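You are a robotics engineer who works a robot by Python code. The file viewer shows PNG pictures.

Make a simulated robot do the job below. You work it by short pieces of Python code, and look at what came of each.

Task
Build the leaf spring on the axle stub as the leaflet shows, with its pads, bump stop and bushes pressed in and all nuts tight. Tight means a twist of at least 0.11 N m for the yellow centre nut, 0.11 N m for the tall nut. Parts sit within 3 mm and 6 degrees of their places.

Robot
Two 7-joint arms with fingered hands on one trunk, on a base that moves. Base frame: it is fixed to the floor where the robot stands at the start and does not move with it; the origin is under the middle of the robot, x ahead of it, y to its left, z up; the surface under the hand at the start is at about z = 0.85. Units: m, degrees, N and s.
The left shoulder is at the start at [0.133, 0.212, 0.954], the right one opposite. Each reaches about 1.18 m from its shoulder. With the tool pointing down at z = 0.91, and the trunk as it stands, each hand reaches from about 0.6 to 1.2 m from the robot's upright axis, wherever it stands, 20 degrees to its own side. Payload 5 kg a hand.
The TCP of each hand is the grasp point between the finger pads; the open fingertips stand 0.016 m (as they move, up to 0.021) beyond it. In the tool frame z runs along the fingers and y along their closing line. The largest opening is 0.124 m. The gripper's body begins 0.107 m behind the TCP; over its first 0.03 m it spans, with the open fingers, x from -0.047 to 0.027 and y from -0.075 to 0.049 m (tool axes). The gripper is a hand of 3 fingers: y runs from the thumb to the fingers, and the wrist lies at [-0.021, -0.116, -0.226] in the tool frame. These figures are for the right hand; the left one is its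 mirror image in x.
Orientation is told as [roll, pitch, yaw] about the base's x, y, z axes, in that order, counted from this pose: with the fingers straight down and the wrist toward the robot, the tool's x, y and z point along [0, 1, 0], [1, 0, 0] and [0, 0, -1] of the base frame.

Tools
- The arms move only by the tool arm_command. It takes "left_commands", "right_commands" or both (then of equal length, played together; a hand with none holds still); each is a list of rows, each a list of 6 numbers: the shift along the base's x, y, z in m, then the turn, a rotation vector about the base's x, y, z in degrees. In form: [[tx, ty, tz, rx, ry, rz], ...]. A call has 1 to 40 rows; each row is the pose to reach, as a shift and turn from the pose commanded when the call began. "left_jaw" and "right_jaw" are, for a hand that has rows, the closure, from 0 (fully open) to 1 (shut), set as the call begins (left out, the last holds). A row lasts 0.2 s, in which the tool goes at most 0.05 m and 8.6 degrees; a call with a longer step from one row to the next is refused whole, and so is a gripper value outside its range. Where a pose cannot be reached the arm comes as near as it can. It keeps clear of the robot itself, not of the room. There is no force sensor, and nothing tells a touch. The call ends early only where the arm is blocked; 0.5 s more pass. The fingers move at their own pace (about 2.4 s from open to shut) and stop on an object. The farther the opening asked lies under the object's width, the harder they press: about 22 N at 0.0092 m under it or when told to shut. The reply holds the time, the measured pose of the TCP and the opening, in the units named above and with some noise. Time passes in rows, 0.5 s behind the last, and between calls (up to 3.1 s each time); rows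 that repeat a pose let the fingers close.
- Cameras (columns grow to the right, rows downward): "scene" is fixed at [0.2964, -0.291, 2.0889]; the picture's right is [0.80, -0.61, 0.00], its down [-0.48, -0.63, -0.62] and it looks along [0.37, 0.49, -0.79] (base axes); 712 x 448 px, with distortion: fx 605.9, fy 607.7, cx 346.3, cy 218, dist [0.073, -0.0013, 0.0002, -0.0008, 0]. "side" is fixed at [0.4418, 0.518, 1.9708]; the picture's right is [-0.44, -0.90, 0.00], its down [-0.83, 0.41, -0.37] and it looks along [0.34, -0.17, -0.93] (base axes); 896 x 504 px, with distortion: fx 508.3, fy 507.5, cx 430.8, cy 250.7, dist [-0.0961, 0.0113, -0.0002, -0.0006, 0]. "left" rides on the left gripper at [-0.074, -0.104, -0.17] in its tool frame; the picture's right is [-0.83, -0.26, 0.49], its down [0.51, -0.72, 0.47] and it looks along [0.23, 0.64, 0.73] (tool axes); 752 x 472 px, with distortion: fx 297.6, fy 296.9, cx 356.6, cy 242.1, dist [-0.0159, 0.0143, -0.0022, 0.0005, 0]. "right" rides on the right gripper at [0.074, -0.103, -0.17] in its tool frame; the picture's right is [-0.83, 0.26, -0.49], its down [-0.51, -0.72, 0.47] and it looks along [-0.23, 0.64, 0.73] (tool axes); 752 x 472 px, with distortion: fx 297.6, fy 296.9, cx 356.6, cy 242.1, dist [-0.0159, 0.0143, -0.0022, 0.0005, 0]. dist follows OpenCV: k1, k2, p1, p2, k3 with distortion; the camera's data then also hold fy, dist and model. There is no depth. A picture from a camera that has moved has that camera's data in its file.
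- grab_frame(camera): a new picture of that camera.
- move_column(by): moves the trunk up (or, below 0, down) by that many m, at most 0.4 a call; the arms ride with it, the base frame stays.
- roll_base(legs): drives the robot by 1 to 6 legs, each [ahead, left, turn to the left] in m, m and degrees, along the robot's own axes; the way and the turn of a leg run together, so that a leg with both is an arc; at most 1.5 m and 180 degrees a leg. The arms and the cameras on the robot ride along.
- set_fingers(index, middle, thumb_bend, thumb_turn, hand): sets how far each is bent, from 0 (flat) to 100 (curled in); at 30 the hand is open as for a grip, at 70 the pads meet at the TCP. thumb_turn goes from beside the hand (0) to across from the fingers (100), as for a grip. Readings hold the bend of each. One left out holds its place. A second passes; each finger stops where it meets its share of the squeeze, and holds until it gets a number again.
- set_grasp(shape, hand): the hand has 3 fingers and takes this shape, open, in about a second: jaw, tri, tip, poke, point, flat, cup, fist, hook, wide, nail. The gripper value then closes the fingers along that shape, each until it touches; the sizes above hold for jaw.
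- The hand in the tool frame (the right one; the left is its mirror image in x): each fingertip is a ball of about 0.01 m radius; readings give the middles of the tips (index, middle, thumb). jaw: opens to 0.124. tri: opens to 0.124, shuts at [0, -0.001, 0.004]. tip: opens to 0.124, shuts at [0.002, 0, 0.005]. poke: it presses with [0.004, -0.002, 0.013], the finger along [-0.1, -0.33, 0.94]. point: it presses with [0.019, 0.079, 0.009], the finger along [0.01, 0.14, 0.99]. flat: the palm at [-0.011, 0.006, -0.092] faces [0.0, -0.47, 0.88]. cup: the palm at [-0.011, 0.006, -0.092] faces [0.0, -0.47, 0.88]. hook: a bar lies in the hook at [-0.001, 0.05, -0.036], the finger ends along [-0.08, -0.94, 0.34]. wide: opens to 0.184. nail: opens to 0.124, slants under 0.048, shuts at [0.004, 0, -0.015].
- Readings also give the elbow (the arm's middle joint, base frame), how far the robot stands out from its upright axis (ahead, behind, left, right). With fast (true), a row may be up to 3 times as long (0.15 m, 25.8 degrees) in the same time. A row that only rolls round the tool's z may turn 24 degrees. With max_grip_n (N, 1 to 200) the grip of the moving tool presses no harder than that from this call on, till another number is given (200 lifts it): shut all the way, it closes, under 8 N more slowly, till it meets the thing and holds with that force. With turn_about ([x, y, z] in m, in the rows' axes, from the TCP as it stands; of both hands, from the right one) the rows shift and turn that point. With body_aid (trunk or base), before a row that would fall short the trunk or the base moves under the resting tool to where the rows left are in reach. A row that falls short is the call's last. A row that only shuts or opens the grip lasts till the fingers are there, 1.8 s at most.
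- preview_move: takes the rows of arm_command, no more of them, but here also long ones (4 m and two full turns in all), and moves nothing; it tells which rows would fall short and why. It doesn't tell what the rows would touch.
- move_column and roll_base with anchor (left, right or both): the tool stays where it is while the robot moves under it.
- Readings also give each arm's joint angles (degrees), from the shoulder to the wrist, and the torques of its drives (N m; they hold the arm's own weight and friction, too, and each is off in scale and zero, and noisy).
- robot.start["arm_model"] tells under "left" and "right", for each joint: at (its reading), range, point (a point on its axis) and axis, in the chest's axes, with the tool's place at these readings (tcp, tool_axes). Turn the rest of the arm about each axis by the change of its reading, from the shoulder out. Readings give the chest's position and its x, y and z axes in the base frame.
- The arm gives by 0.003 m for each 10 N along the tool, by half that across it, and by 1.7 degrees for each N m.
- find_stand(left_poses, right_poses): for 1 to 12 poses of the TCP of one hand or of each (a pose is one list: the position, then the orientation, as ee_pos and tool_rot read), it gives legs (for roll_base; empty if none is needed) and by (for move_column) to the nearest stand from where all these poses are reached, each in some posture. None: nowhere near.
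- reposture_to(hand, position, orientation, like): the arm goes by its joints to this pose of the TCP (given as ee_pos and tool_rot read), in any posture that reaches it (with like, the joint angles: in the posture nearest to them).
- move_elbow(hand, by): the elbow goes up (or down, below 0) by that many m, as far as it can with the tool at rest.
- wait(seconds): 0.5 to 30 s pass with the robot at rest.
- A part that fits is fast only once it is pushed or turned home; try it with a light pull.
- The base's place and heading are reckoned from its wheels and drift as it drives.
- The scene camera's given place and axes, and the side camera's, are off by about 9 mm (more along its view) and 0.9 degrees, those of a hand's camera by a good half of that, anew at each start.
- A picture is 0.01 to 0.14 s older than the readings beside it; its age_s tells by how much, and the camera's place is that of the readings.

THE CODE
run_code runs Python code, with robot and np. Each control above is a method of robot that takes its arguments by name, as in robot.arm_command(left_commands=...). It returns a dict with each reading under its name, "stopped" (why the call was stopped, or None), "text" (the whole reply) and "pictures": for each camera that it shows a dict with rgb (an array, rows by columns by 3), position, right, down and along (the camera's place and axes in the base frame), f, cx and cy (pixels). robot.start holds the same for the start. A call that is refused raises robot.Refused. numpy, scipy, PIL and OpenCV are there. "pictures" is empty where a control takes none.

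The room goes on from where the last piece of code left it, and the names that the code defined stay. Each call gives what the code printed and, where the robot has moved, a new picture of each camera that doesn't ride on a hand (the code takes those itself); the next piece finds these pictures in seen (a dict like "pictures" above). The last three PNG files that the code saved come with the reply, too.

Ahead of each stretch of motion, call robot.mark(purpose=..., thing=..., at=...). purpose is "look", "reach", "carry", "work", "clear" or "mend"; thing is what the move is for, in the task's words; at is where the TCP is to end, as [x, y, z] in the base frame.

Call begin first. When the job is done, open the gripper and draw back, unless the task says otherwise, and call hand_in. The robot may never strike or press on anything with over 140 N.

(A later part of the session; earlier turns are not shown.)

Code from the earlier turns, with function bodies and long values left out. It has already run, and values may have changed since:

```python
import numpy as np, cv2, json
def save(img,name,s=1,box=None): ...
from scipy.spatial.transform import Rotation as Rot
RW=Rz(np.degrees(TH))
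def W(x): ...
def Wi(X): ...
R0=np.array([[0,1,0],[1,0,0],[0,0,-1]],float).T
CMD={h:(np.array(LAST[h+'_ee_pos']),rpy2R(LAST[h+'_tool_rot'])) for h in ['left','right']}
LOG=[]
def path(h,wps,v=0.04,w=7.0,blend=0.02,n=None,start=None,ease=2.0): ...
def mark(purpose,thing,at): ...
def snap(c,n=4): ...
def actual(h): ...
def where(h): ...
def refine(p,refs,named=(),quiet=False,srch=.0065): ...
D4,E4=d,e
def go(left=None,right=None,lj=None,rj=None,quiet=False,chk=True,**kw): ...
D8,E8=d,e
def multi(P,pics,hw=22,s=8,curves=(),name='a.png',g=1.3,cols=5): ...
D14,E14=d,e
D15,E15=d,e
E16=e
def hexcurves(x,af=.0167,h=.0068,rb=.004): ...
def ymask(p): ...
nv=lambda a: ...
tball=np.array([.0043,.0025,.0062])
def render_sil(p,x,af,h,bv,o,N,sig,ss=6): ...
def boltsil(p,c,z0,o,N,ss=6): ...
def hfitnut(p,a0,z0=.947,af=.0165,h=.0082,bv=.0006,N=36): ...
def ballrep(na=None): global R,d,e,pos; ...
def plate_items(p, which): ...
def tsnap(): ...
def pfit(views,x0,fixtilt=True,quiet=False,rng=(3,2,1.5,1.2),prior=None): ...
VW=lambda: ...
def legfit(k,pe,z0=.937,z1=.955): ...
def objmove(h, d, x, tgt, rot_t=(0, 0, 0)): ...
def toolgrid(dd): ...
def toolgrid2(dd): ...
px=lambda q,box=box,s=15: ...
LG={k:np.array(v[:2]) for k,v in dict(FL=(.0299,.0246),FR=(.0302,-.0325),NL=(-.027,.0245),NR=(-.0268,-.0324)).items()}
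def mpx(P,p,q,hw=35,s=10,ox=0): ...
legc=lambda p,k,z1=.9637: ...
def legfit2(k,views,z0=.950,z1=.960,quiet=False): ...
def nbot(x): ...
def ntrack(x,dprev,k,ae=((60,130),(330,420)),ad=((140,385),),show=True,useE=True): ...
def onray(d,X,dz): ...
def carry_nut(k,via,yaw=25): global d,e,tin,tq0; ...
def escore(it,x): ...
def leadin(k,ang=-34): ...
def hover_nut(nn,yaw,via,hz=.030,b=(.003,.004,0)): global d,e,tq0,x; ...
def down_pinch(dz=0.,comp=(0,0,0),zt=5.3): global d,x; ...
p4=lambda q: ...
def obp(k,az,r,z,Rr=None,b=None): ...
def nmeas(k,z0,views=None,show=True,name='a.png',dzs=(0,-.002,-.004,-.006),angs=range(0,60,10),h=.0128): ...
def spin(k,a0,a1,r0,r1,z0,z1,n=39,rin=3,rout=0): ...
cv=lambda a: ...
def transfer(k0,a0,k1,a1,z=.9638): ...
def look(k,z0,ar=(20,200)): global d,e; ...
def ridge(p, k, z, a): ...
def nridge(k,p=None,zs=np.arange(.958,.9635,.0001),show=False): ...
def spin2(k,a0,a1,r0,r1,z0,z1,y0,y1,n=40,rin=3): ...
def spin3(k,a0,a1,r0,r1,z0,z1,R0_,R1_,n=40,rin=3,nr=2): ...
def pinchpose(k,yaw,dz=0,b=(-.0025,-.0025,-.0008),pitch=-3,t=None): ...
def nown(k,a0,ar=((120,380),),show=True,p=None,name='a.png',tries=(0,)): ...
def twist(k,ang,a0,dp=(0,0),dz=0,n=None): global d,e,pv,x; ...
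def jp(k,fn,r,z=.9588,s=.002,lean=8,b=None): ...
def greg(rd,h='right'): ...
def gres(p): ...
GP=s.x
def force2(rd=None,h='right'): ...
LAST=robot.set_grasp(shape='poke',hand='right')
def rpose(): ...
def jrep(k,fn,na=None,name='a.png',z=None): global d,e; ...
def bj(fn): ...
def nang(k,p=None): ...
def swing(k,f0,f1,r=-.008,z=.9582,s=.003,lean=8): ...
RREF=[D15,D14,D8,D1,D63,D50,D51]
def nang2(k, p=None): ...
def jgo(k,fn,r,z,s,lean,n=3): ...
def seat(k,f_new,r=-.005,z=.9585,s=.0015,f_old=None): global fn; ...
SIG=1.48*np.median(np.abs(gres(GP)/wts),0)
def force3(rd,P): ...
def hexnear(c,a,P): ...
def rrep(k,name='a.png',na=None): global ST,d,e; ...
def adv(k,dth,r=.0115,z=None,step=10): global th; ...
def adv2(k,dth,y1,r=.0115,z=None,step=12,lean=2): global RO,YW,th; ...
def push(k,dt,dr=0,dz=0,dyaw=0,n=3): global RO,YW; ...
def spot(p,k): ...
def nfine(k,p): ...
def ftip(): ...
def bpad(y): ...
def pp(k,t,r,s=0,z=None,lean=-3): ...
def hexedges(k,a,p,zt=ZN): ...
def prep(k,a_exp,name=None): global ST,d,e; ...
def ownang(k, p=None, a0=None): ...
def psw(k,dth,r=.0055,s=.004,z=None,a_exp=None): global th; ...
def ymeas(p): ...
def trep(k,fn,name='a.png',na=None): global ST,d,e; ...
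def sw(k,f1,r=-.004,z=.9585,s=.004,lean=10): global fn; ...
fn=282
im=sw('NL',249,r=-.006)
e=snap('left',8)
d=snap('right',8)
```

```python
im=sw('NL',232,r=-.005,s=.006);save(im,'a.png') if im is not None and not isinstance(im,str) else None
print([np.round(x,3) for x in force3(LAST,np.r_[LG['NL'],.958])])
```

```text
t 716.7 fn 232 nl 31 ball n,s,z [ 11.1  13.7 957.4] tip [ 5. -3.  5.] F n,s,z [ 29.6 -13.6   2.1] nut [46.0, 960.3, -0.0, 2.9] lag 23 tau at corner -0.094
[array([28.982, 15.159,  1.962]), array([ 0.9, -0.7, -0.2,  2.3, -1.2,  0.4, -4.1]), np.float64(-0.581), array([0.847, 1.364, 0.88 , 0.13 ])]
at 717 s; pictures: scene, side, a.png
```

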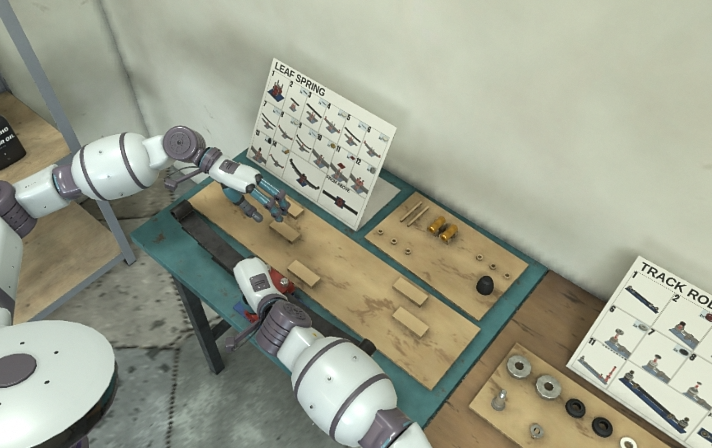

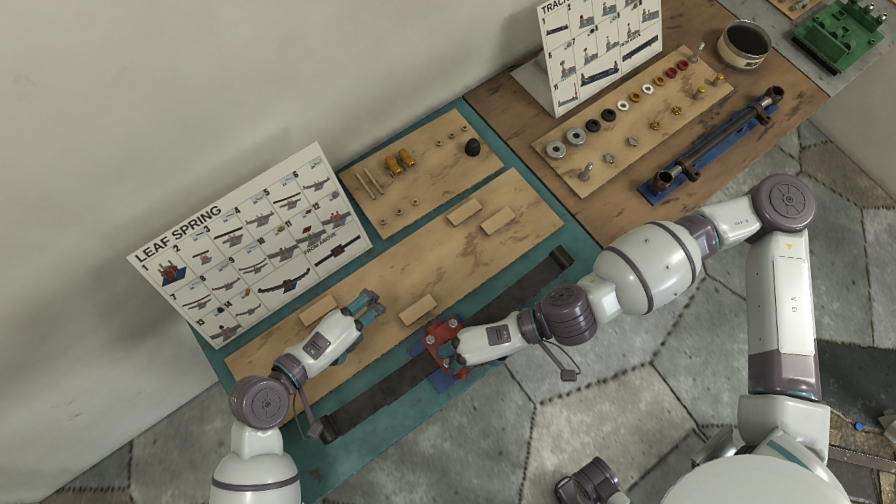

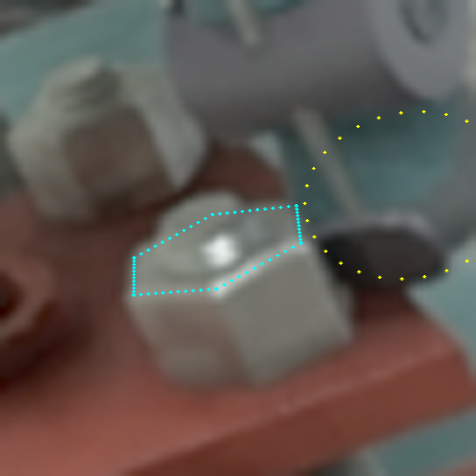

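```python
def rep2(k):
    B=ST['n']*nv(fn)+ST['s']*nv(fn-90);F=-ST['N']*nv(fn)+ST['Fs']*nv(fn-90)
    azb=np.degrees(np.arctan2(B[1],B[0]))%360;azf=np.degrees(np.arctan2(-F[1],-F[0]))%360
    out=[]
    for H in (30,0):
        a=ST['a']+H;fl=a+60*np.round((azb-a)/60);sb=np.clip(B@nv(fl-90),-.00473,.00473);c=.0082*nv(fl)+sb*nv(fl-90)
        nrm=np.degrees(np.arctan2(*(B-c)[1::-1]))%360
        out.append(f'H{H}: flat {fl:.0f} s {B@nv(fl-90)*1000:.1f} fric.angle {(azf-nrm+180)%360-180:.0f} tau {-(c[0]*F[1]-c[1]*F[0]):.3f}')
    print(f'ball az {azb:.0f} r {np.linalg.norm(B)*1000:.1f} |F| {np.linalg.norm(F):.0f} from az {azf:.0f} |',' | '.join(out))
rep2('NL')
im=sw('NL',210,r=-.0038,s=.0068);save(im,'a.png') if im is not None and not isinstance(im,str) else None
rep2('NL')
```

```text
ball az 181 r 17.6 |F| 33 from az 207 | H30: flat 195 s 4.3 fric.angle 12 tau 0.192 | H0: flat 165 s -4.9 fric.angle 42 tau 0.066
t 717.9 fn 210 nl 23 ball n,s,z [ 13.9  11.  957.3] tip [ 4. -1.  5.] F n,s,z [35.7 -2.9  0.6] nut [47.0, 960.5, -0.0, 2.8] lag -14 tau at corner 0.215
ball az 172 r 17.7 |F| 36 from az 205 | H30: flat 196 s 7.3 fric.angle 27 tau 0.215 | H0: flat 166 s -1.8 fric.angle 39 tau 0.138
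at 718 s; pictures: scene, side, a.png
```

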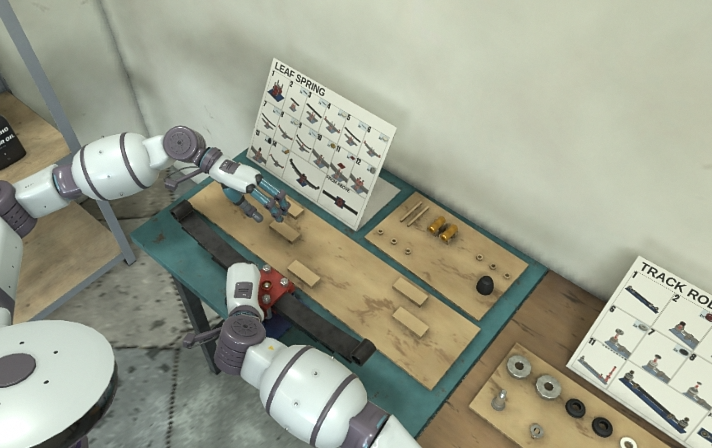

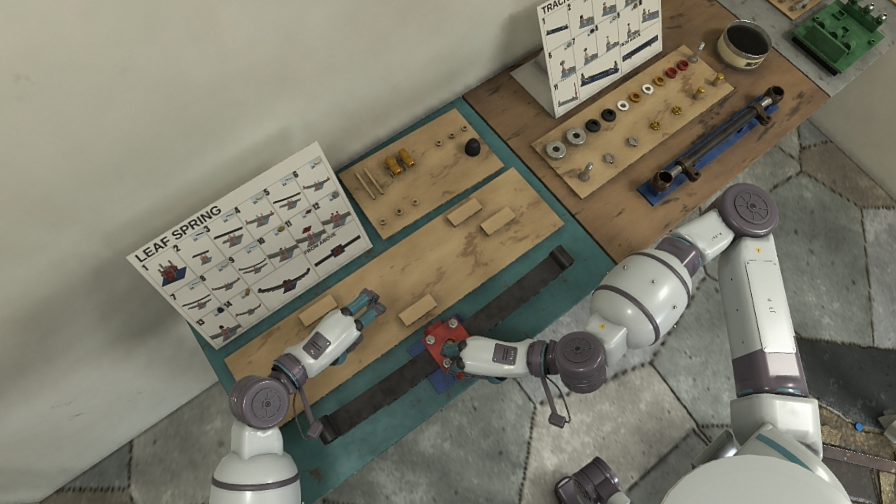

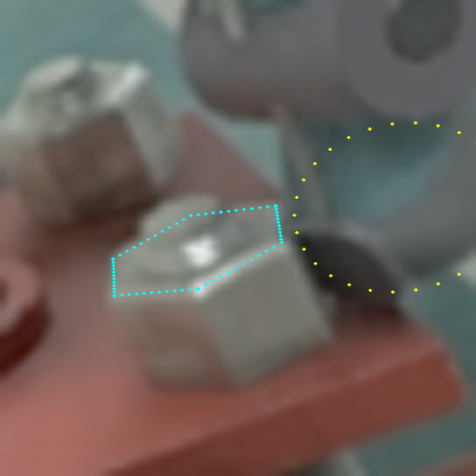

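```python
im=sw('NL',190,r=-.003,s=.0066);save(im,'a.png') if im is not None and not isinstance(im,str) else None
rep2('NL')
```

```text
t 719.0 fn 190 nl 18 ball n,s,z [ 15.4   8.  956.2] tip [ 4. -2.  6.] F n,s,z [34.7 -1.1  1.2] nut [48.0, 960.5, 0.3, 2.7] lag 7 tau at corner 0.119
ball az 163 r 17.3 |F| 35 from az 188 | H30: flat 137 s -7.5 fric.angle 31 tau 0.119 | H0: flat 167 s 1.3 fric.angle 21 tau 0.146
at 719 s; pictures: scene, side, a.png
```

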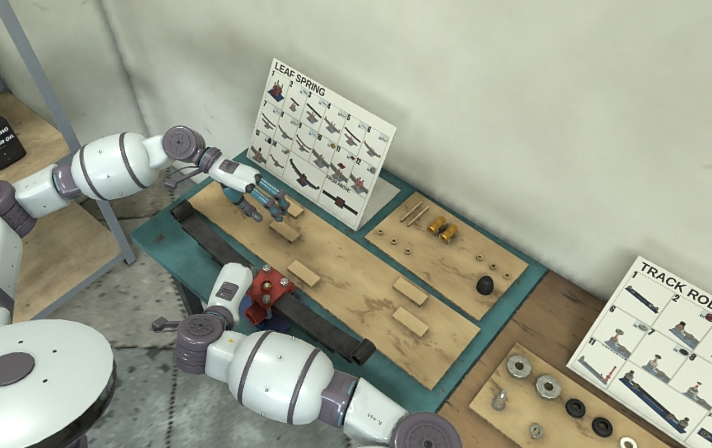

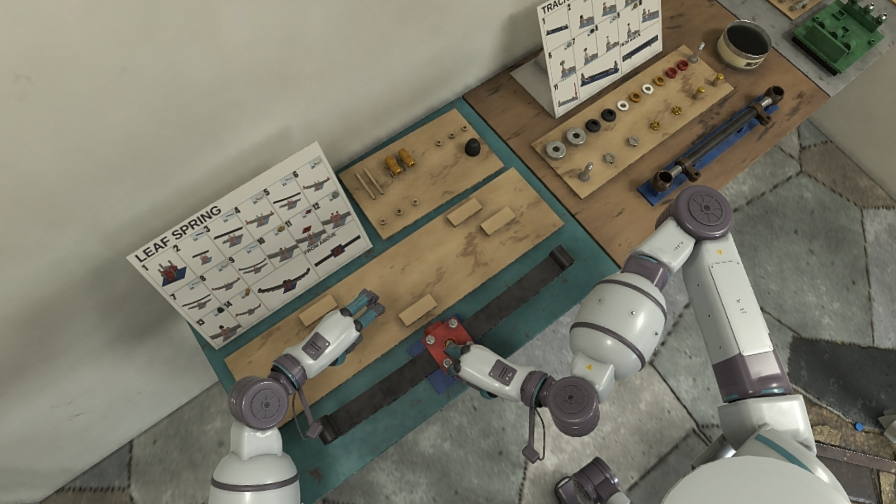

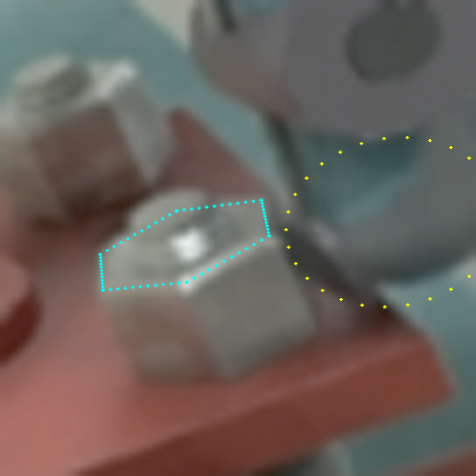

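```python
for k in ['FL','FR','NR']:
    print(k,nang2(k), nang2(k,d) if k!='NR' else None)
def cvs(p): 
    return [hexcurves(np.r_[LG[k],.9605,a,0,0],.0158,.013,.0045)[0] for k,a in [('FL',4.5),('FR',7),('NR',25),('NL',46)]]
multi(np.r_[.0015,-.004,.958],[e,d],hw=75,s=4,g=1.5,curves=cvs,name='a.png')
```

```text
FL (np.float64(6.0), np.float64(960.9), np.float64(-0.0), np.float64(1.5)) (np.float64(39.0), np.float64(961.3), np.float64(0.3), np.float64(0.1))
FR (np.float64(10.0), np.float64(960.9), np.float64(0.3), np.float64(0.8)) (np.float64(25.0), np.float64(960.5), np.float64(0.3), np.float64(0.1))
NR (np.float64(27.0), np.float64(961.3), np.float64(-0.0), np.float64(1.0)) None
at 719 s; pictures: a.png
```

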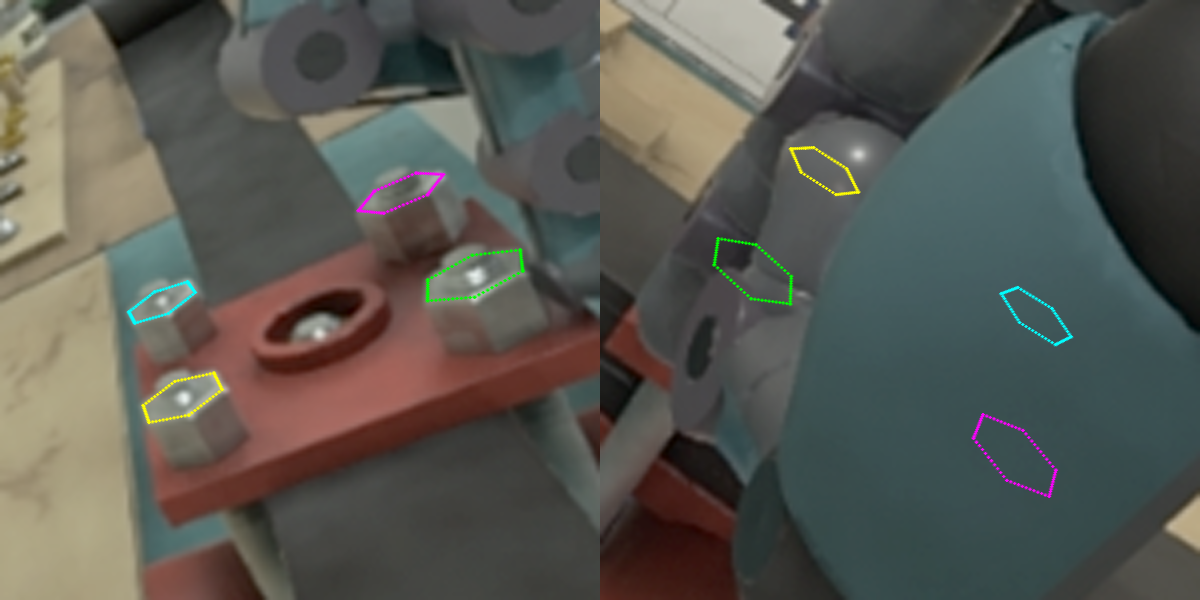

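```python
J=lambda k,f,r,z,s,lean: jp(k,f,r,z,s,lean,bj(f))
mark('reach','far-left tall nut',J('FL',275,.0232,.9595,.003,4)[0])
rows=path('right',[J('NL',190,.013,.9585,.0075,6),J('NL',190,.028,.961,.008,4)],n=6,ease=1,blend=0)
rows+=path('right',[J('NL',196,.028,.979,.008,4),J('FL',262,.0245,.981,.003,4),J('FL',275,.0238,.972,.003,4),J('FL',275,.0232,.9595,.003,4)],n=17,ease=1.5,blend=.008,w=8,start=rows[-1])
for a,b in rows: print(np.round(Wi(a+b@tball)*1000), end=' ')
go(right=rows,quiet=True);fn=275;print(LAST['stopped'])
trep('FL',fn);rep2('FL')
```

```text
[-25.  33. 960.] [-30.  33. 960.] [-35.  32. 960.] [-42.  31. 960.] [-49.  30. 962.] [-53.  30. 962.] [-53.  29. 968.] [-51.  26. 980.] [-45.  25. 980.] [-38.  23. 981.] [-31.  22. 981.] [-25.  20. 981.] [-18.  18. 981.] [-12.  16. 981.] [ -5.  14. 981.] [  2.  12. 981.] [  9.  10. 982.] [ 15.   8. 982.] [ 22.   6. 982.] [ 27.   5. 980.] [ 29.   5. 976.] [ 31.   5. 969.] [ 31.   6. 960.] Traceback (most recent call last):
  File "code441", line 6, in <module>
    go(right=rows,quiet=True);fn=275;print(LAST['stopped'])
    ~~^^^^^^^^^^^^^^^^^^^^^^^
  File "code189", line 8, in go
    if 'every row is in reach' not in t: raise RuntimeError(t)
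                                         ^^^^^^^^^^^^^^^^^^^^^
RuntimeError: right hand would fall short: row 6, 7 (row 6: joint 4 at its end (1 is at the shoulder); short by 0.006 m and 0.0 degrees; another posture of the arm reaches the last pose; with body_aid the robot looks for a place from which the rows are in reach)
right fingertips at the last pose, as now bent (base frame): [[0.637, 0.401, 0.962], [0.668, 0.39, 1.013], [0.648, 0.383, 1.009]]
at 719 s; pictures: scene, side
```

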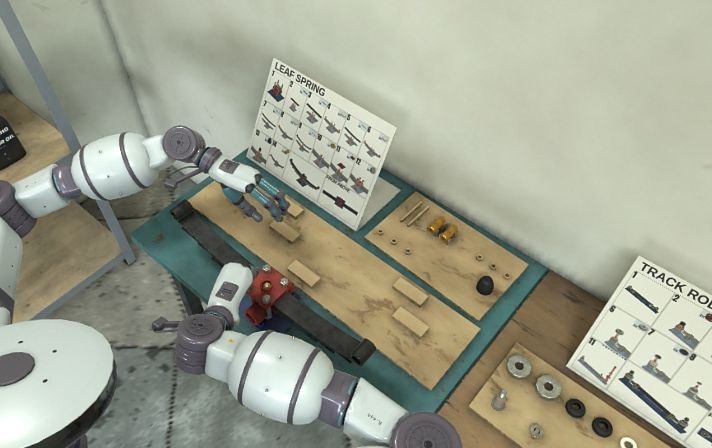

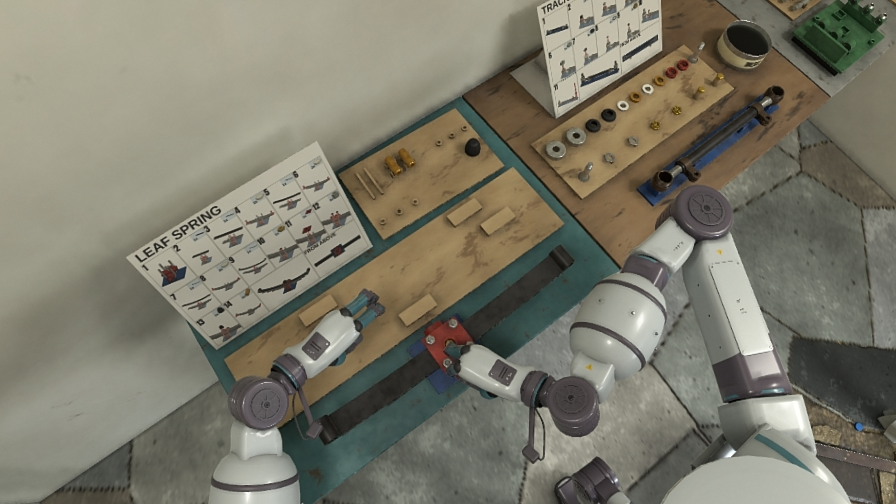

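```python
rows=path('right',[J('NL',191,.013,.9585,.0075,4),J('NL',197,.027,.961,.010,0)],n=6,ease=1,blend=0)
rows+=path('right',[J('NL',206,.026,.979,.012,0),J('FL',262,.0245,.981,.003,4),J('FL',275,.0238,.972,.003,4),J('FL',275,.0232,.9595,.003,4)],n=16,ease=1.5,blend=.008,w=8,start=rows[-1])
go(right=rows,quiet=True);fn=275;print(LAST['stopped'])
trep('FL',fn);rep2('FL');print('NL',nang2('NL'))
```

```text
None
t 723.8 fn 275 nl 4 ball n,s,z [ 21.5   1.1 957.6] tip [3. 4. 8.] F n,s,z [ 0.2 -0.1 -0. ] nut [7.0, 960.9, 0.3, 2.0] lag 1 tau at corner 0.000
ball az 272 r 21.6 |F| 0 from az 258 | H30: flat 276 s 1.5 fric.angle -18 tau -0.000 | H0: flat 246 s -9.5 fric.angle -11 tau -0.001
NL (np.float64(51.0), np.float64(960.9), np.float64(0.3), np.float64(1.6))
at 724 s; pictures: scene, side, a.png
```

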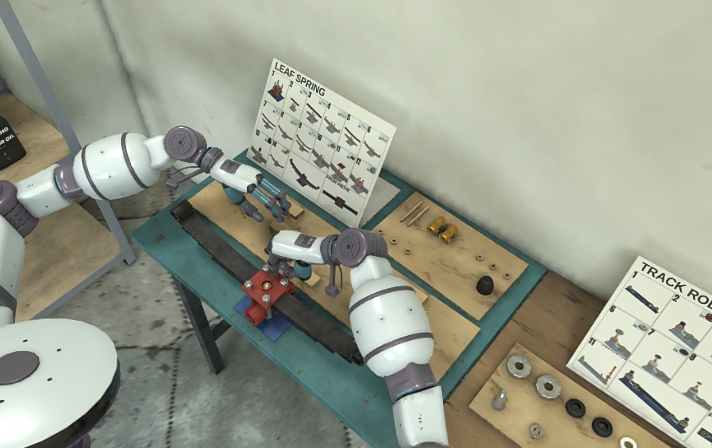

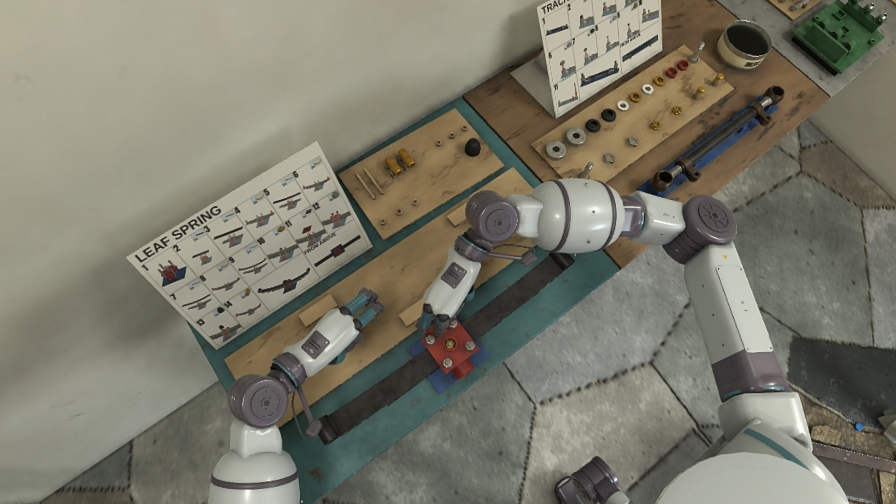

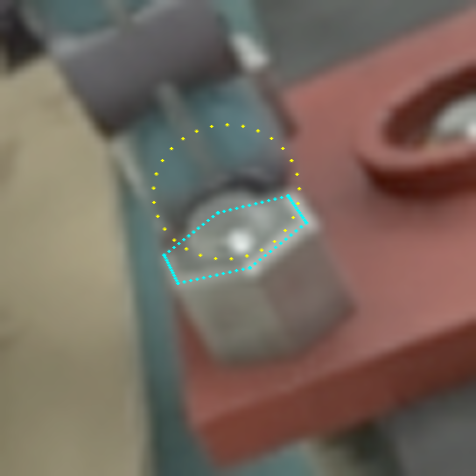

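```python
e_old=e
for i in range(3):
    e2=snap('left',8); refine(e2,[E16,E15,E14,E8,E4],named=[],quiet=True); print(nang2('NL',e2),nang2('FL',e2))
multi(np.r_[LG['NL'],.956],[e2,e2],hw=22,s=12,g=1.5,curves=lambda p:[hexcurves(np.r_[LG['NL'],.9605,47,0,0],.0158,.013,.0045)[0]],name='a.png')
```

```text
(np.float64(51.0), np.float64(960.9), np.float64(0.3), np.float64(1.6)) (np.float64(7.0), np.float64(960.9), np.float64(0.3), np.float64(2.0))
(np.float64(51.0), np.float64(960.9), np.float64(0.3), np.float64(1.6)) (np.float64(7.0), np.float64(960.9), np.float64(0.3), np.float64(2.0))
(np.float64(51.0), np.float64(960.9), np.float64(0.3), np.float64(1.6)) (np.float64(7.0), np.float64(960.9), np.float64(0.3), np.float64(2.0))
at 724 s; pictures: a.png
```

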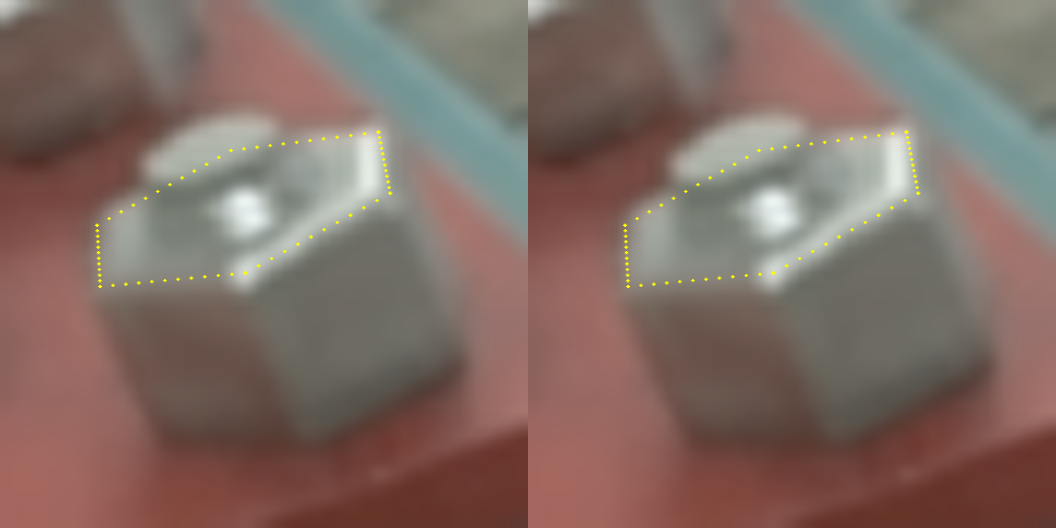

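```python
def presw(k,f1,r=-.005,z=.959,s0=.003,s1=.004,lean=10):
    global fn
    rows=path('right',[J(k,fn,.015,z,s0,4),J(k,fn,r,z,s0,lean)],n=6,ease=1,blend=0)
    n=int(np.ceil((fn-f1)/8.3))
    rows+=[(W(a),b) for a,b in[J(k,f,r,z,s,lean) for f,s in zip(np.linspace(fn,f1,n+1)[1:],np.linspace(s0,s1,n+1)[1:])]]
    go(right=rows,quiet=True);fn=f1;print(LAST['stopped']);trep(k,fn);rep2(k)
def sw2(k,f1,r,s,z=.959,lean=10):
    global fn,PRV
    n=int(np.ceil((fn-f1)/8.3));r0,s0=PRV
    go(right=[(W(a),b) for a,b in[J(k,fn+(f1-fn)*t,r0+(r-r0)*t,z,s0+(s-s0)*t,lean) for t in np.linspace(0,1,n+1)[1:]]],quiet=True);fn=f1;PRV=(r,s)
    print(LAST['stopped']);trep(k,fn);rep2(k)
mark('work','far-left tall nut',J('FL',160,-.004,.959,.006,10)[0])
presw('FL',242,r=-.004,s0=.003,s1=.0045);PRV=(-.004,.0045)
```

```text
right t 725.7 at [ 38.7  13.9 974. ] err [  5.5 -13.4  10.3] [-0.51 -0.73 32.08] w 0.0001 bend [72.0, 93.0, 100.0, 100.0] elb [-0.13 -0.53  1.02]
STOPPED stopped in row 8 (right hand): the arm was blocked; the commanded pose is now the measured one
   right joints allow a turn about the tool's z of [240.0, -140.0]
   stopped in row 8 (right hand) the arm was blocked; the commanded pose is now the measured one
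stopped in row 8 (right hand): the arm was blocked; the commanded pose is now the measured one
t 725.7 fn 242 nl 3 ball n,s,z [ 11.   -9.5 966.7] tip [ 5. -2.  6.] F n,s,z [14.8  4.6 -3.7] nut [7.0, 960.7, 0.3, 2.1] lag 34 tau at corner 0.034
ball az 283 r 14.6 |F| 16 from az 259 | H30: flat 276 s -1.7 fric.angle -17 tau -0.062 | H0: flat 306 s 5.7 fric.angle -36 tau -0.042
at 726 s; pictures: scene, side, a.png
```

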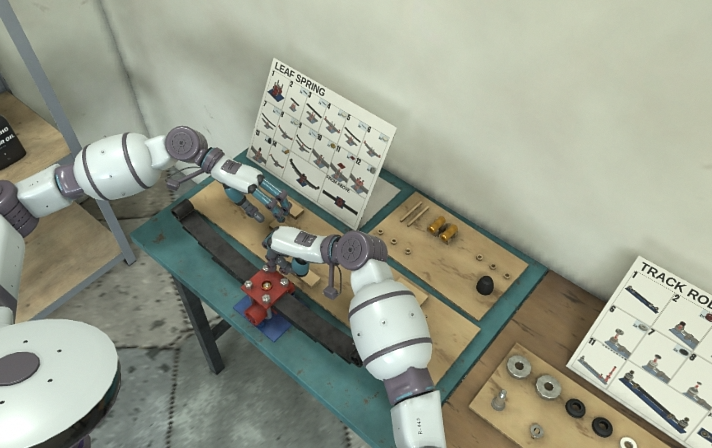

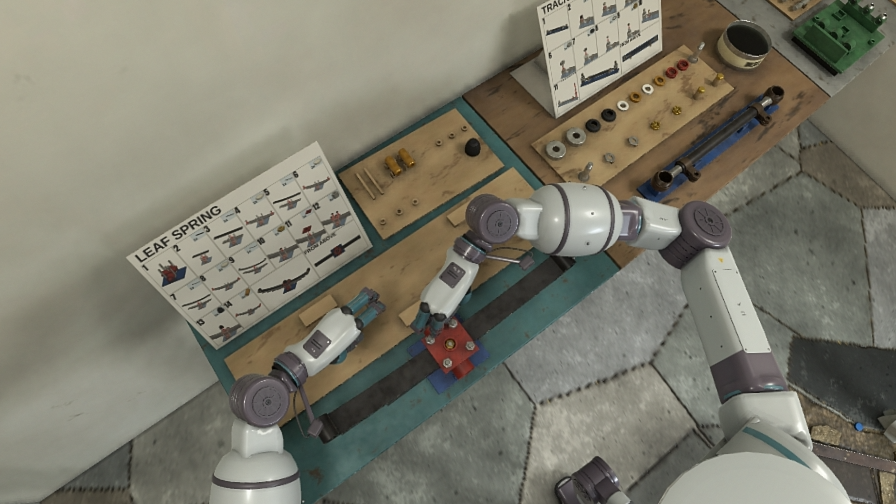

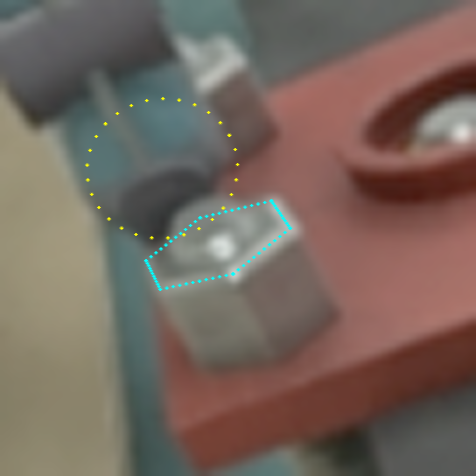

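```python
print(LAST['text'][:2500])
where('right');print(Wi(CMD['right'][0])*1000)
print(np.degrees(Rot.from_matrix(CMD['right'][1]@J('FL',275,0,.959,0,10)[1].T).as_rotvec())@RW)
print(tball)
multi(np.r_[LG['FL'],.975],[e,d],hw=70,s=4,g=1.5,name='a.png')
```

```text
clock: 725.7
left_ee_pos: [0.7111, 0.5278, 0.9936]
left_tool_rot: [-0.1, -34.9, -64.7]
left_gripper_width: 0.0576
left_shape: jaw
left_bend: [51.0, 51.0, 51.0, 100.0]
left_fingertips: [[-0.0073, 0.0391, 0.0044], [0.0143, 0.0384, 0.0046], [-0.0004, -0.0398, 0.0035]]
left_joint angles: [103.4, 61.8, -59.8, 101.5, 134.5, -49.0, -54.6]
left_joint torques: [35.16, 9.29, 17.8, 0.89, 1.02, 0.81, 0.03]
left_elbow: [0.2302, 0.898, 1.0249]
right_ee_pos: [0.6425, 0.4214, 0.974]
right_tool_rot: [5.6, -28.8, 111.7]
right_gripper_width: 0.0001
right_shape: poke
right_bend: [72.0, 93.0, 100.0, 100.0]
right_fingertips: [[0.0063, -0.0043, 0.002], [-0.0132, -0.0041, -0.0565], [0.0081, -0.0048, -0.0494]]
right_joint angles: [111.4, 36.8, -69.5, 99.2, 131.6, -59.3, -50.5]
right_joint torques: [36.19, -3.07, 19.6, -1.47, 0.6, 3.34, -0.56]
right_elbow: [0.5759, -0.1459, 1.0173]
right joints allow a turn about the tool's z of: [240.0, -140.0]
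trunk travel left (down, up): [-0.291, 0.273]
robot x, y, heading: [0.0034, 0.2273, 10.5]
stands out: [0.811, 0.295, 0.708, 0.563]
chest position: [0.0875, 0.2412, 1.1137]
chest axes: [[0.8016, 0.1477, -0.5794], [-0.1802, 0.9836, 0.0014], [0.5701, 0.1033, 0.815]]
stopped in row 8 (right hand): the arm was blocked; the commanded pose is now the measured one
right true [ 38.7  12.4 973.9] rpy [  5.57 -28.81 101.4 ] off cmd [  5.4 -15.   10.2]
[ 33.243   27.3544 963.7279]
[  0.  -0. -33.]
[0.0043 0.0025 0.0062]
at 726 s; pictures: a.png
```

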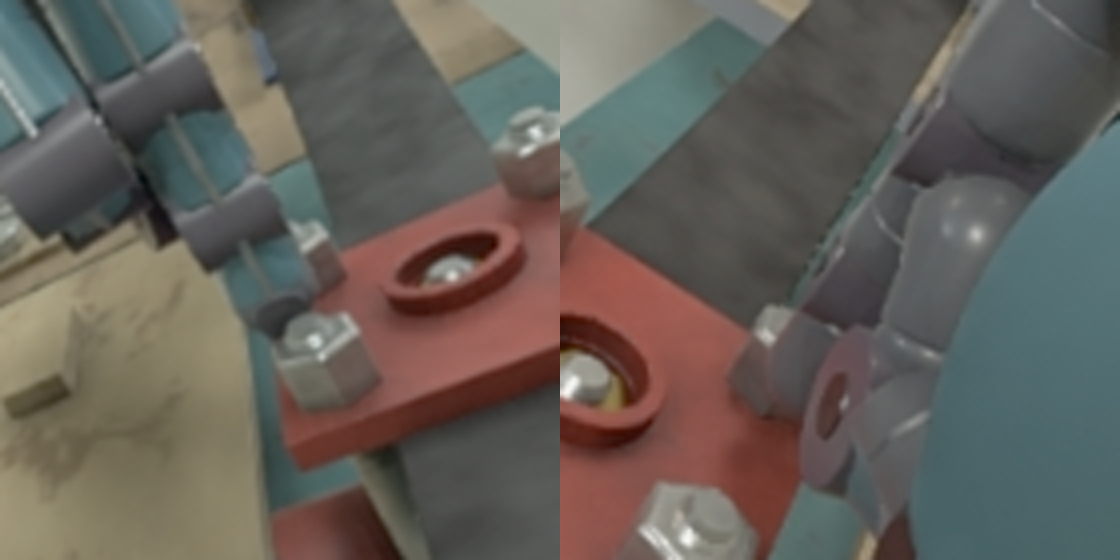

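```python
am=robot.start['arm_model']['right']
js=am['joints'] if 'joints' in am else am
print([j['range'] for j in js] if isinstance(js,list) else js)
for c,r in LOG[-12:]:
    print(r['clock'],r['right_joint angles'],r['right_elbow'],r['right_tool_rot'],np.round((np.array(r['right_ee_pos'])-c['right'][0])@RW*1000,1),r['right_bend'][0],force2(r))
```

```text
{'at': [150.86, 34.88, -57.35, 110.37, 82.04, -115.17, 69.3], 'range': [[-66.0, 170.0], [-23.0, 147.0], [-147.0, 147.0], [2.0, 144.0], [-164.0, 164.0], [-115.0, 115.0], [-172.0, 172.0]], 'point': [[0.02, -0.128, 0.0], [0.02, -0.2117, 0.0], [0.0773, -0.2938, 0.1028], [0.2026, -0.4605, 0.3673], [0.1621, -0.3515, 0.4553], [0.0537, -0.0973, 0.5727], [0.1078, -0.0973, 0.5629]], 'axis': [[0.0, -1.0, 0.0], [0.8735, 0.0, -0.4869], [0.3994, -0.5719, 0.7165], [-0.8857, -0.4426, 0.1405], [-0.361, 0.8466, 0.3912], [0.1666, -0.3541, 0.9202], [0.984, -0.0003, -0.1783]], 'slides': [False, False, False, False, False, False, False], 'tcp': [0.2917, -0.076, 0.4857], 'tool_axes': [[0.0004, 1.0, 0.0007], [0.7346, -0.0008, 0.6785], [0.6785, 0.0002, -0.7346]]}
704.0 [138.3, 44.8, -102.3, 122.8, 107.2, -23.4, -5.9] [0.5489, -0.2042, 1.1787] [6.3, -22.3, 86.2] [-2.8 -2.7  1.2] 67.0 [-0.6 -2.2  0.1]
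705.4 [141.0, 44.6, -101.6, 123.1, 109.0, -24.3, -4.7] [0.5447, -0.2046, 1.1929] [6.3, -22.4, 86.2] [-2.4 -4.   0.3] 71.0 [-0.4 -0.1 -0. ]
708.1 [149.0, 41.5, -111.2, 124.3, 93.4, -22.9, 17.5] [0.5439, -0.1831, 1.2457] [5.9, -16.2, 78.7] [-3.7  0.2 -0.5] 65.0 [  1.  -11.   -2.1]
709.0 [147.7, 42.4, -109.2, 127.7, 70.9, -28.3, 45.0] [0.5414, -0.1903, 1.238] [6.4, -16.1, 68.4] [ 0.9 -0.1 -1.2] 66.0 [-6.7 -9.9  0.7]
712.1 [123.4, 39.7, -83.9, 104.7, 139.5, -59.0, -55.3] [0.5778, -0.1646, 1.0874] [6.2, -22.3, 119.1] [-2.5 -2.4  1.1] 71.0 [-0.2 -0.2 -0.1]
714.0 [118.6, 38.6, -80.5, 104.0, 142.4, -57.0, -58.6] [0.5754, -0.1557, 1.0573] [6.3, -29.1, 119.4] [ 0.8 -9.4  3.3] 74.0 [-4.1 21.3 -8.7]
715.3 [135.4, 48.6, -101.3, 123.1, 116.8, -18.8, -19.4] [0.5381, -0.2322, 1.1506] [6.3, -29.1, 86.7] [  1.4 -15.8   3.3] 74.0 [-5.2 40.7 -3.8]
716.7 [132.6, 49.3, -98.0, 133.2, 50.3, -25.9, 52.6] [0.5375, -0.2349, 1.1406] [6.7, -28.9, 69.7] [-13.2  -4.4   1. ] 73.0 [30.3 16.8  2. ]
717.9 [122.6, 44.4, -87.6, 141.5, 29.1, -58.5, 78.2] [0.5609, -0.2003, 1.0908] [6.8, -28.8, 47.5] [-15.8  -5.6   0.1] 72.0 [32.6 15.   1.4]
719.0 [122.0, 33.9, -87.2, 143.8, 23.5, -88.1, 92.4] [0.5949, -0.1192, 1.0814] [6.5, -28.7, 28.0] [-16.4  -2.1   0.2] 72.0 [34.3  4.7  2.2]
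723.8 [114.6, 37.6, -72.6, 99.4, 130.1, -62.0, -48.8] [0.576, -0.1513, 1.034] [6.1, -23.2, 112.6] [-3.4 -4.5  0.6] 71.0 [-0.1  0.4 -0.2]
725.7 [111.4, 36.8, -69.5, 99.2, 131.6, -59.3, -50.5] [0.5759, -0.1459, 1.0173] [5.6, -28.8, 111.7] [  5.5 -13.4  10.3] 72.0 [ 3.9 15.7 -3.3]
at 726 s; pictures: none, as the robot has not moved
```

```python
pos,Rm=actual('right');CMD['right']=(pos,Rm);fn=275
mark('mend','far-left tall nut',Wi(pos)+.018*nv(275))
go(right=path('right',[(Wi(pos)+.018*nv(277)+[0,0,-.001],Rm)],n=5,ease=1),quiet=True)
print(LAST['stopped']);where('right');print(force2(),LAST['right_bend'])
trep('FL',fn)
```

```text
None
right true [ 39.1  -0.4 971.1] rpy [  5.45 -28.96 101.59] off cmd [-1.7  5.1 -1.7]
[0.3 5.5 0.4] [68.0, 93.0, 100.0, 100.0]
t 727.2 fn 275 nl 8 ball n,s,z [ 14.1  -3.6 965.9] tip [ 2. 11. 10.] F n,s,z [ 5.3 -0.5  0.4] nut [7.0, 960.5, 0.3, 2.0] lag 1 tau at corner 0.020
at 727 s; pictures: scene, side, a.png
```

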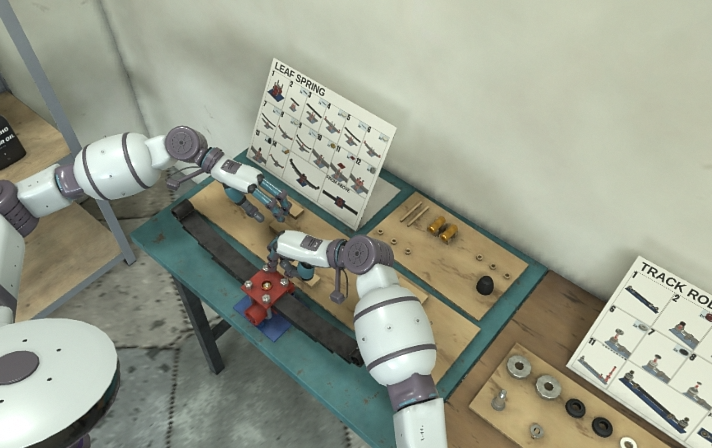

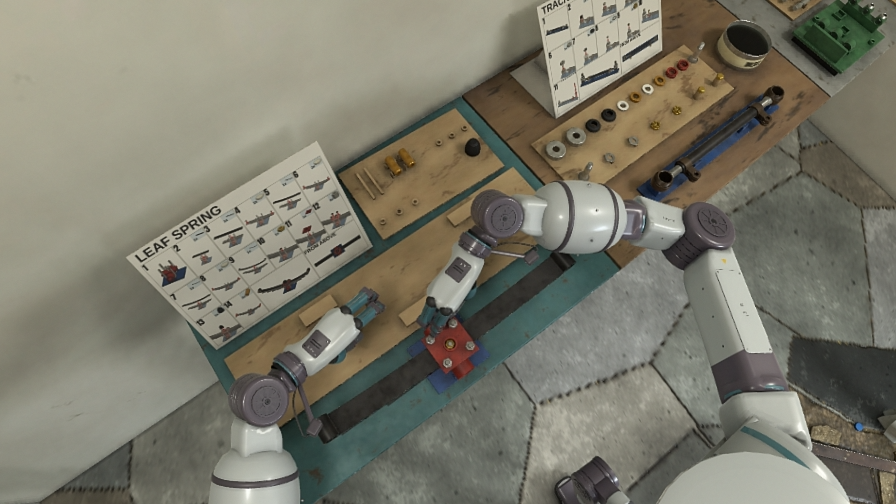

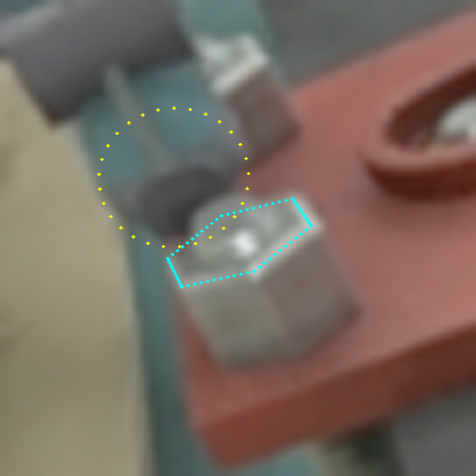

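```python
c,r=LOG[-3];Rr=RW@Rot.from_euler('xyz',[0,0,0]).as_matrix()
def Rof(r,h='right'): return Rot.from_euler('xyz',r[h+'_tool_rot'],degrees=True).as_matrix()@R0
for c,r in LOG[-3:]:print(r['clock'],np.round(np.degrees(Rot.from_matrix(Rof(r)@c['right'][1].T).as_rotvec())@RW,2))
CMD['right']=(CMD['right'][0]+RW@np.array([.0015,.010,-.002]),CMD['right'][1])
a=J('FL',275,.026,.9565,.003,10)
print(Wi(CMD['right'][0])*1000,a[0]*1000)
go(right=path('right',[J('FL',275,.027,.964,.001,10),J('FL',275,.0255,.9565,.003,10)],n=7,ease=1.5,blend=.004),quiet=True)
print(LAST['stopped']);where('right');print(force2(),LAST['right_bend'])
trep('FL',fn)
```

```text
723.8 [-0.02 -0.12  0.24]
725.7 [-0.51 -0.73 32.08]
727.2 [0.08 0.04 0.06]
[ 42.3442   4.4866 970.8906] [ 37.3196  -1.0744 961.0959]
None
right true [ 37.6  -3.1 968.8] rpy [  5.76 -29.59 101.95] off cmd [ 0.3 -2.5  7.7]
[ -9.2  21.  -26.2] [71.0, 93.0, 100.0, 100.0]
refine: no landmarks
t 729.1 fn 275 nl None ball n,s,z [ 21.7  -0.  963.8] tip [4. 3. 8.] F n,s,z [ 15.9   5.5 -19.5] nut [7.0, 960.7, 0.3, 1.9] lag 1 tau at corner 0.118
at 729 s; pictures: scene, side, a.png
```

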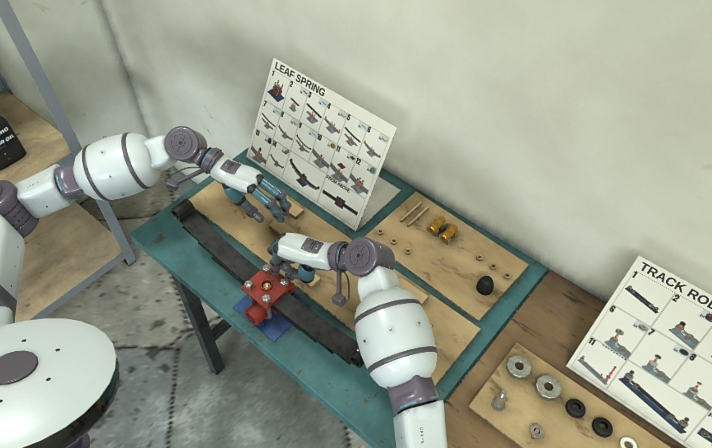

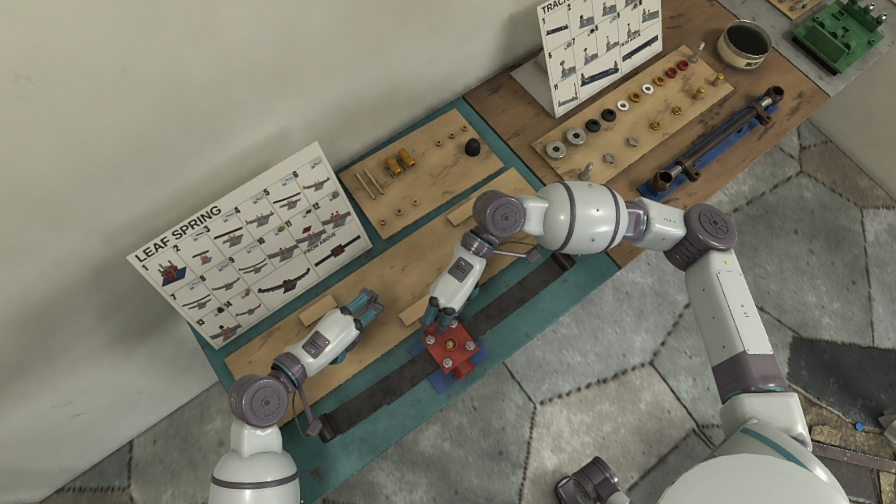

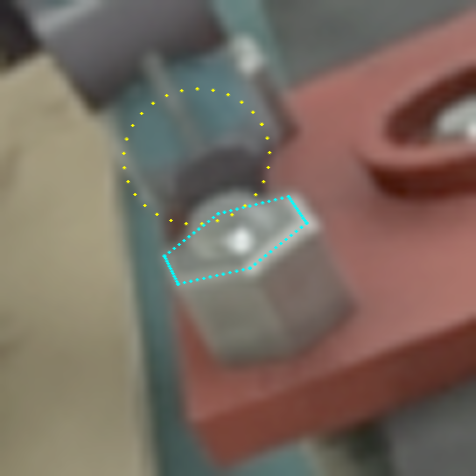

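```python
def fore(r):
    el=Wi(np.array(r['right_elbow']));wr=Wi(np.array(r['right_ee_pos'])+Rof(r)@np.array([-.021,-.116,-.226]))
    best=(9,)
    for u in np.linspace(-.021,.024,10):
        E=np.array([u,-.290,.996]);t=np.clip((E-el)@(wr-el)/np.sum((wr-el)**2),0,1);dd=np.linalg.norm(E-el-t*(wr-el))-.016
        if dd<best[0]:best=(dd,t,u)
    return np.round(el*1000),np.round(wr*1000),np.round(best,3)
for c,r in LOG[-14:]: print(r['clock'],fore(r),force2(r))
r=LAST;print(np.round((np.array(r['right_joint torques'])-GP[28:35])/(1+GP[21:28])-greg(r)@GP[:21],2))
multi(np.r_[0,-.29,1.0],[seen['scene']|{'cam':'scene'},seen['side']|{'cam':'side'},e],hw=90,s=3,name='a.png')
```

```text
704.0 (array([-166., -585., 1179.]), array([ -32., -167., 1128.]), array([ 0.136,  0.778, -0.021])) [-0.6 -2.2  0.1]
705.4 (array([-170., -584., 1193.]), array([ -36., -164., 1151.]), array([ 0.157,  0.775, -0.021])) [-0.4 -0.1 -0. ]
708.1 (array([-167., -563., 1246.]), array([ -47., -148., 1147.]), array([ 0.171,  0.792, -0.021])) [  1.  -11.   -2.1]
709.0 (array([-171., -570., 1238.]), array([ -69., -146., 1145.]), array([ 0.175,  0.788, -0.021])) [-6.7 -9.9  0.7]
712.1 (array([-130., -551., 1087.]), array([  86., -166., 1127.]), array([0.102, 0.645, 0.009])) [-0.2 -0.2 -0.1]
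714.0 (array([-131., -542., 1057.]), array([  91., -163., 1104.]), array([0.076, 0.634, 0.009])) [-4.1 21.3 -8.7]
715.3 (array([-181., -610., 1151.]), array([ -26., -201., 1104.]), array([ 0.106,  0.842, -0.021])) [-5.2 40.7 -3.8]
716.7 (array([-183., -613., 1141.]), array([-103., -180., 1103.]), array([ 0.136,  0.809, -0.021])) [30.3 16.8  2. ]
717.9 (array([-153., -583., 1091.]), array([-179., -141., 1102.]), array([ 0.164,  0.638, -0.021])) [32.6 15.   1.4]
719.0 (array([-105., -509., 1081.]), array([-226.,  -82., 1103.]), array([ 0.154,  0.413, -0.021])) [34.3  4.7  2.2]
723.8 (array([-130., -537., 1034.]), array([ 119., -183., 1124.]), array([0.082, 0.626, 0.024])) [-0.1  0.4 -0.2]
725.7 (array([-129., -532., 1017.]), array([ 122., -183., 1113.]), array([0.069, 0.622, 0.024])) [ 3.9 15.7 -3.3]
727.2 (array([-136., -542., 1013.]), array([ 122., -198., 1110.]), array([0.069, 0.649, 0.024])) [0.3 5.5 0.4]
729.1 (array([-138., -547., 1009.]), array([ 123., -201., 1104.]), array([0.065, 0.659, 0.024])) [ -9.2  21.  -26.2]
[-31.39  -1.08 -18.56   4.04  -0.12   0.17   0.07]
at 729 s; pictures: a.png
```

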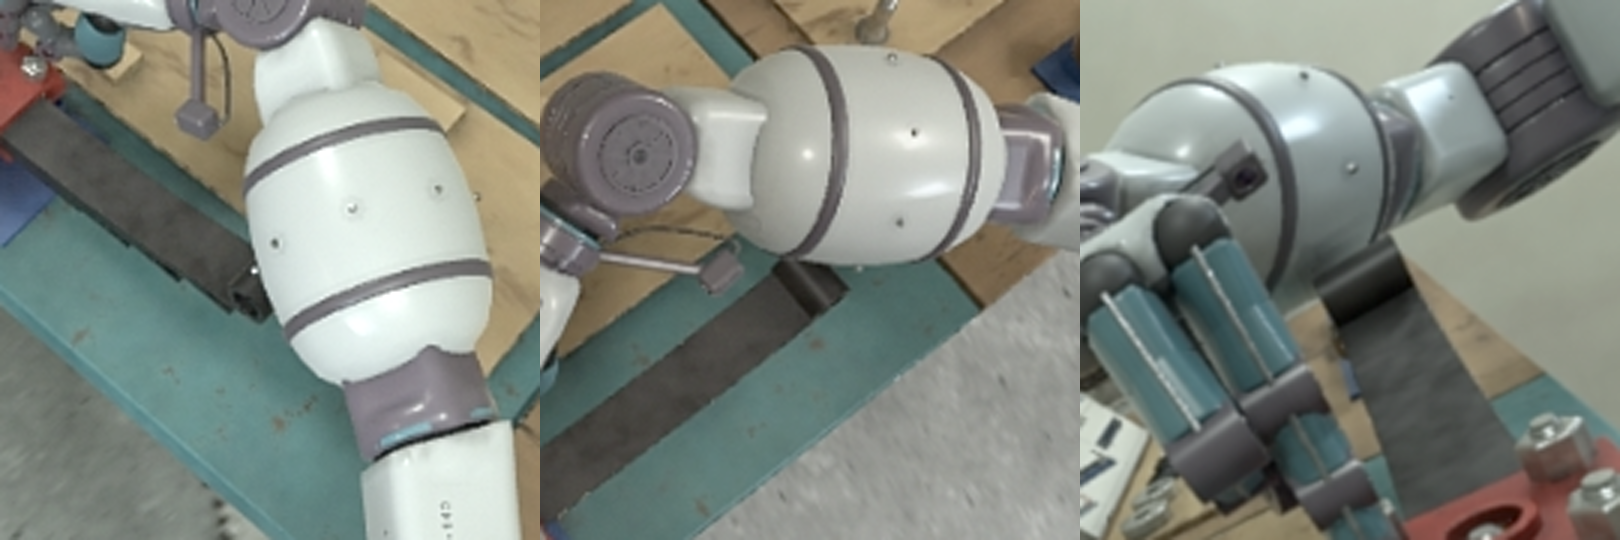

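```python
mark('mend','right elbow off the spring eye',Wi(CMD['right'][0]))
LAST=robot.move_elbow(hand='right',by=0.16)
print(LAST['stopped'],LAST['text'][-300:]);print(fore(LAST),force2(),LAST['right_joint angles']);where('right')
trep('FL',fn)
```

```text
None ht_elbow: [0.5703, -0.1667, 1.1626]
trunk travel left (down, up): [-0.291, 0.273]
robot x, y, heading: [0.0042, 0.2294, 10.1]
stands out: [0.805, 0.295, 0.709, 0.579]
chest position: [0.0878, 0.2411, 1.1146]
chest axes: [[0.8022, 0.1472, -0.5787], [-0.1804, 0.9836, 0.0001], [0.5692, 0.1043, 0.8156]]
(array([-138., -552., 1163.]), array([ 121., -201., 1099.]), array([0.107, 0.743, 0.024])) [-0.1 -0.1  0.1] [135.5, 39.8, -104.3, 99.5, 163.3, -49.1, -75.2]
right true [ 33.7  -3.9 962.5] rpy [  6.64 -29.48 101.75] off cmd [-3.6 -3.4  1.4]
refine: no landmarks
t 731.0 fn 275 nl None ball n,s,z [ 22.1   4.1 957.7] tip [4. 3. 8.] F n,s,z [-0.1  0.1  0.1] nut [7.0, 960.9, -0.3, 1.9] lag 1 tau at corner 0.000
at 731 s; pictures: scene, side, a.png
```

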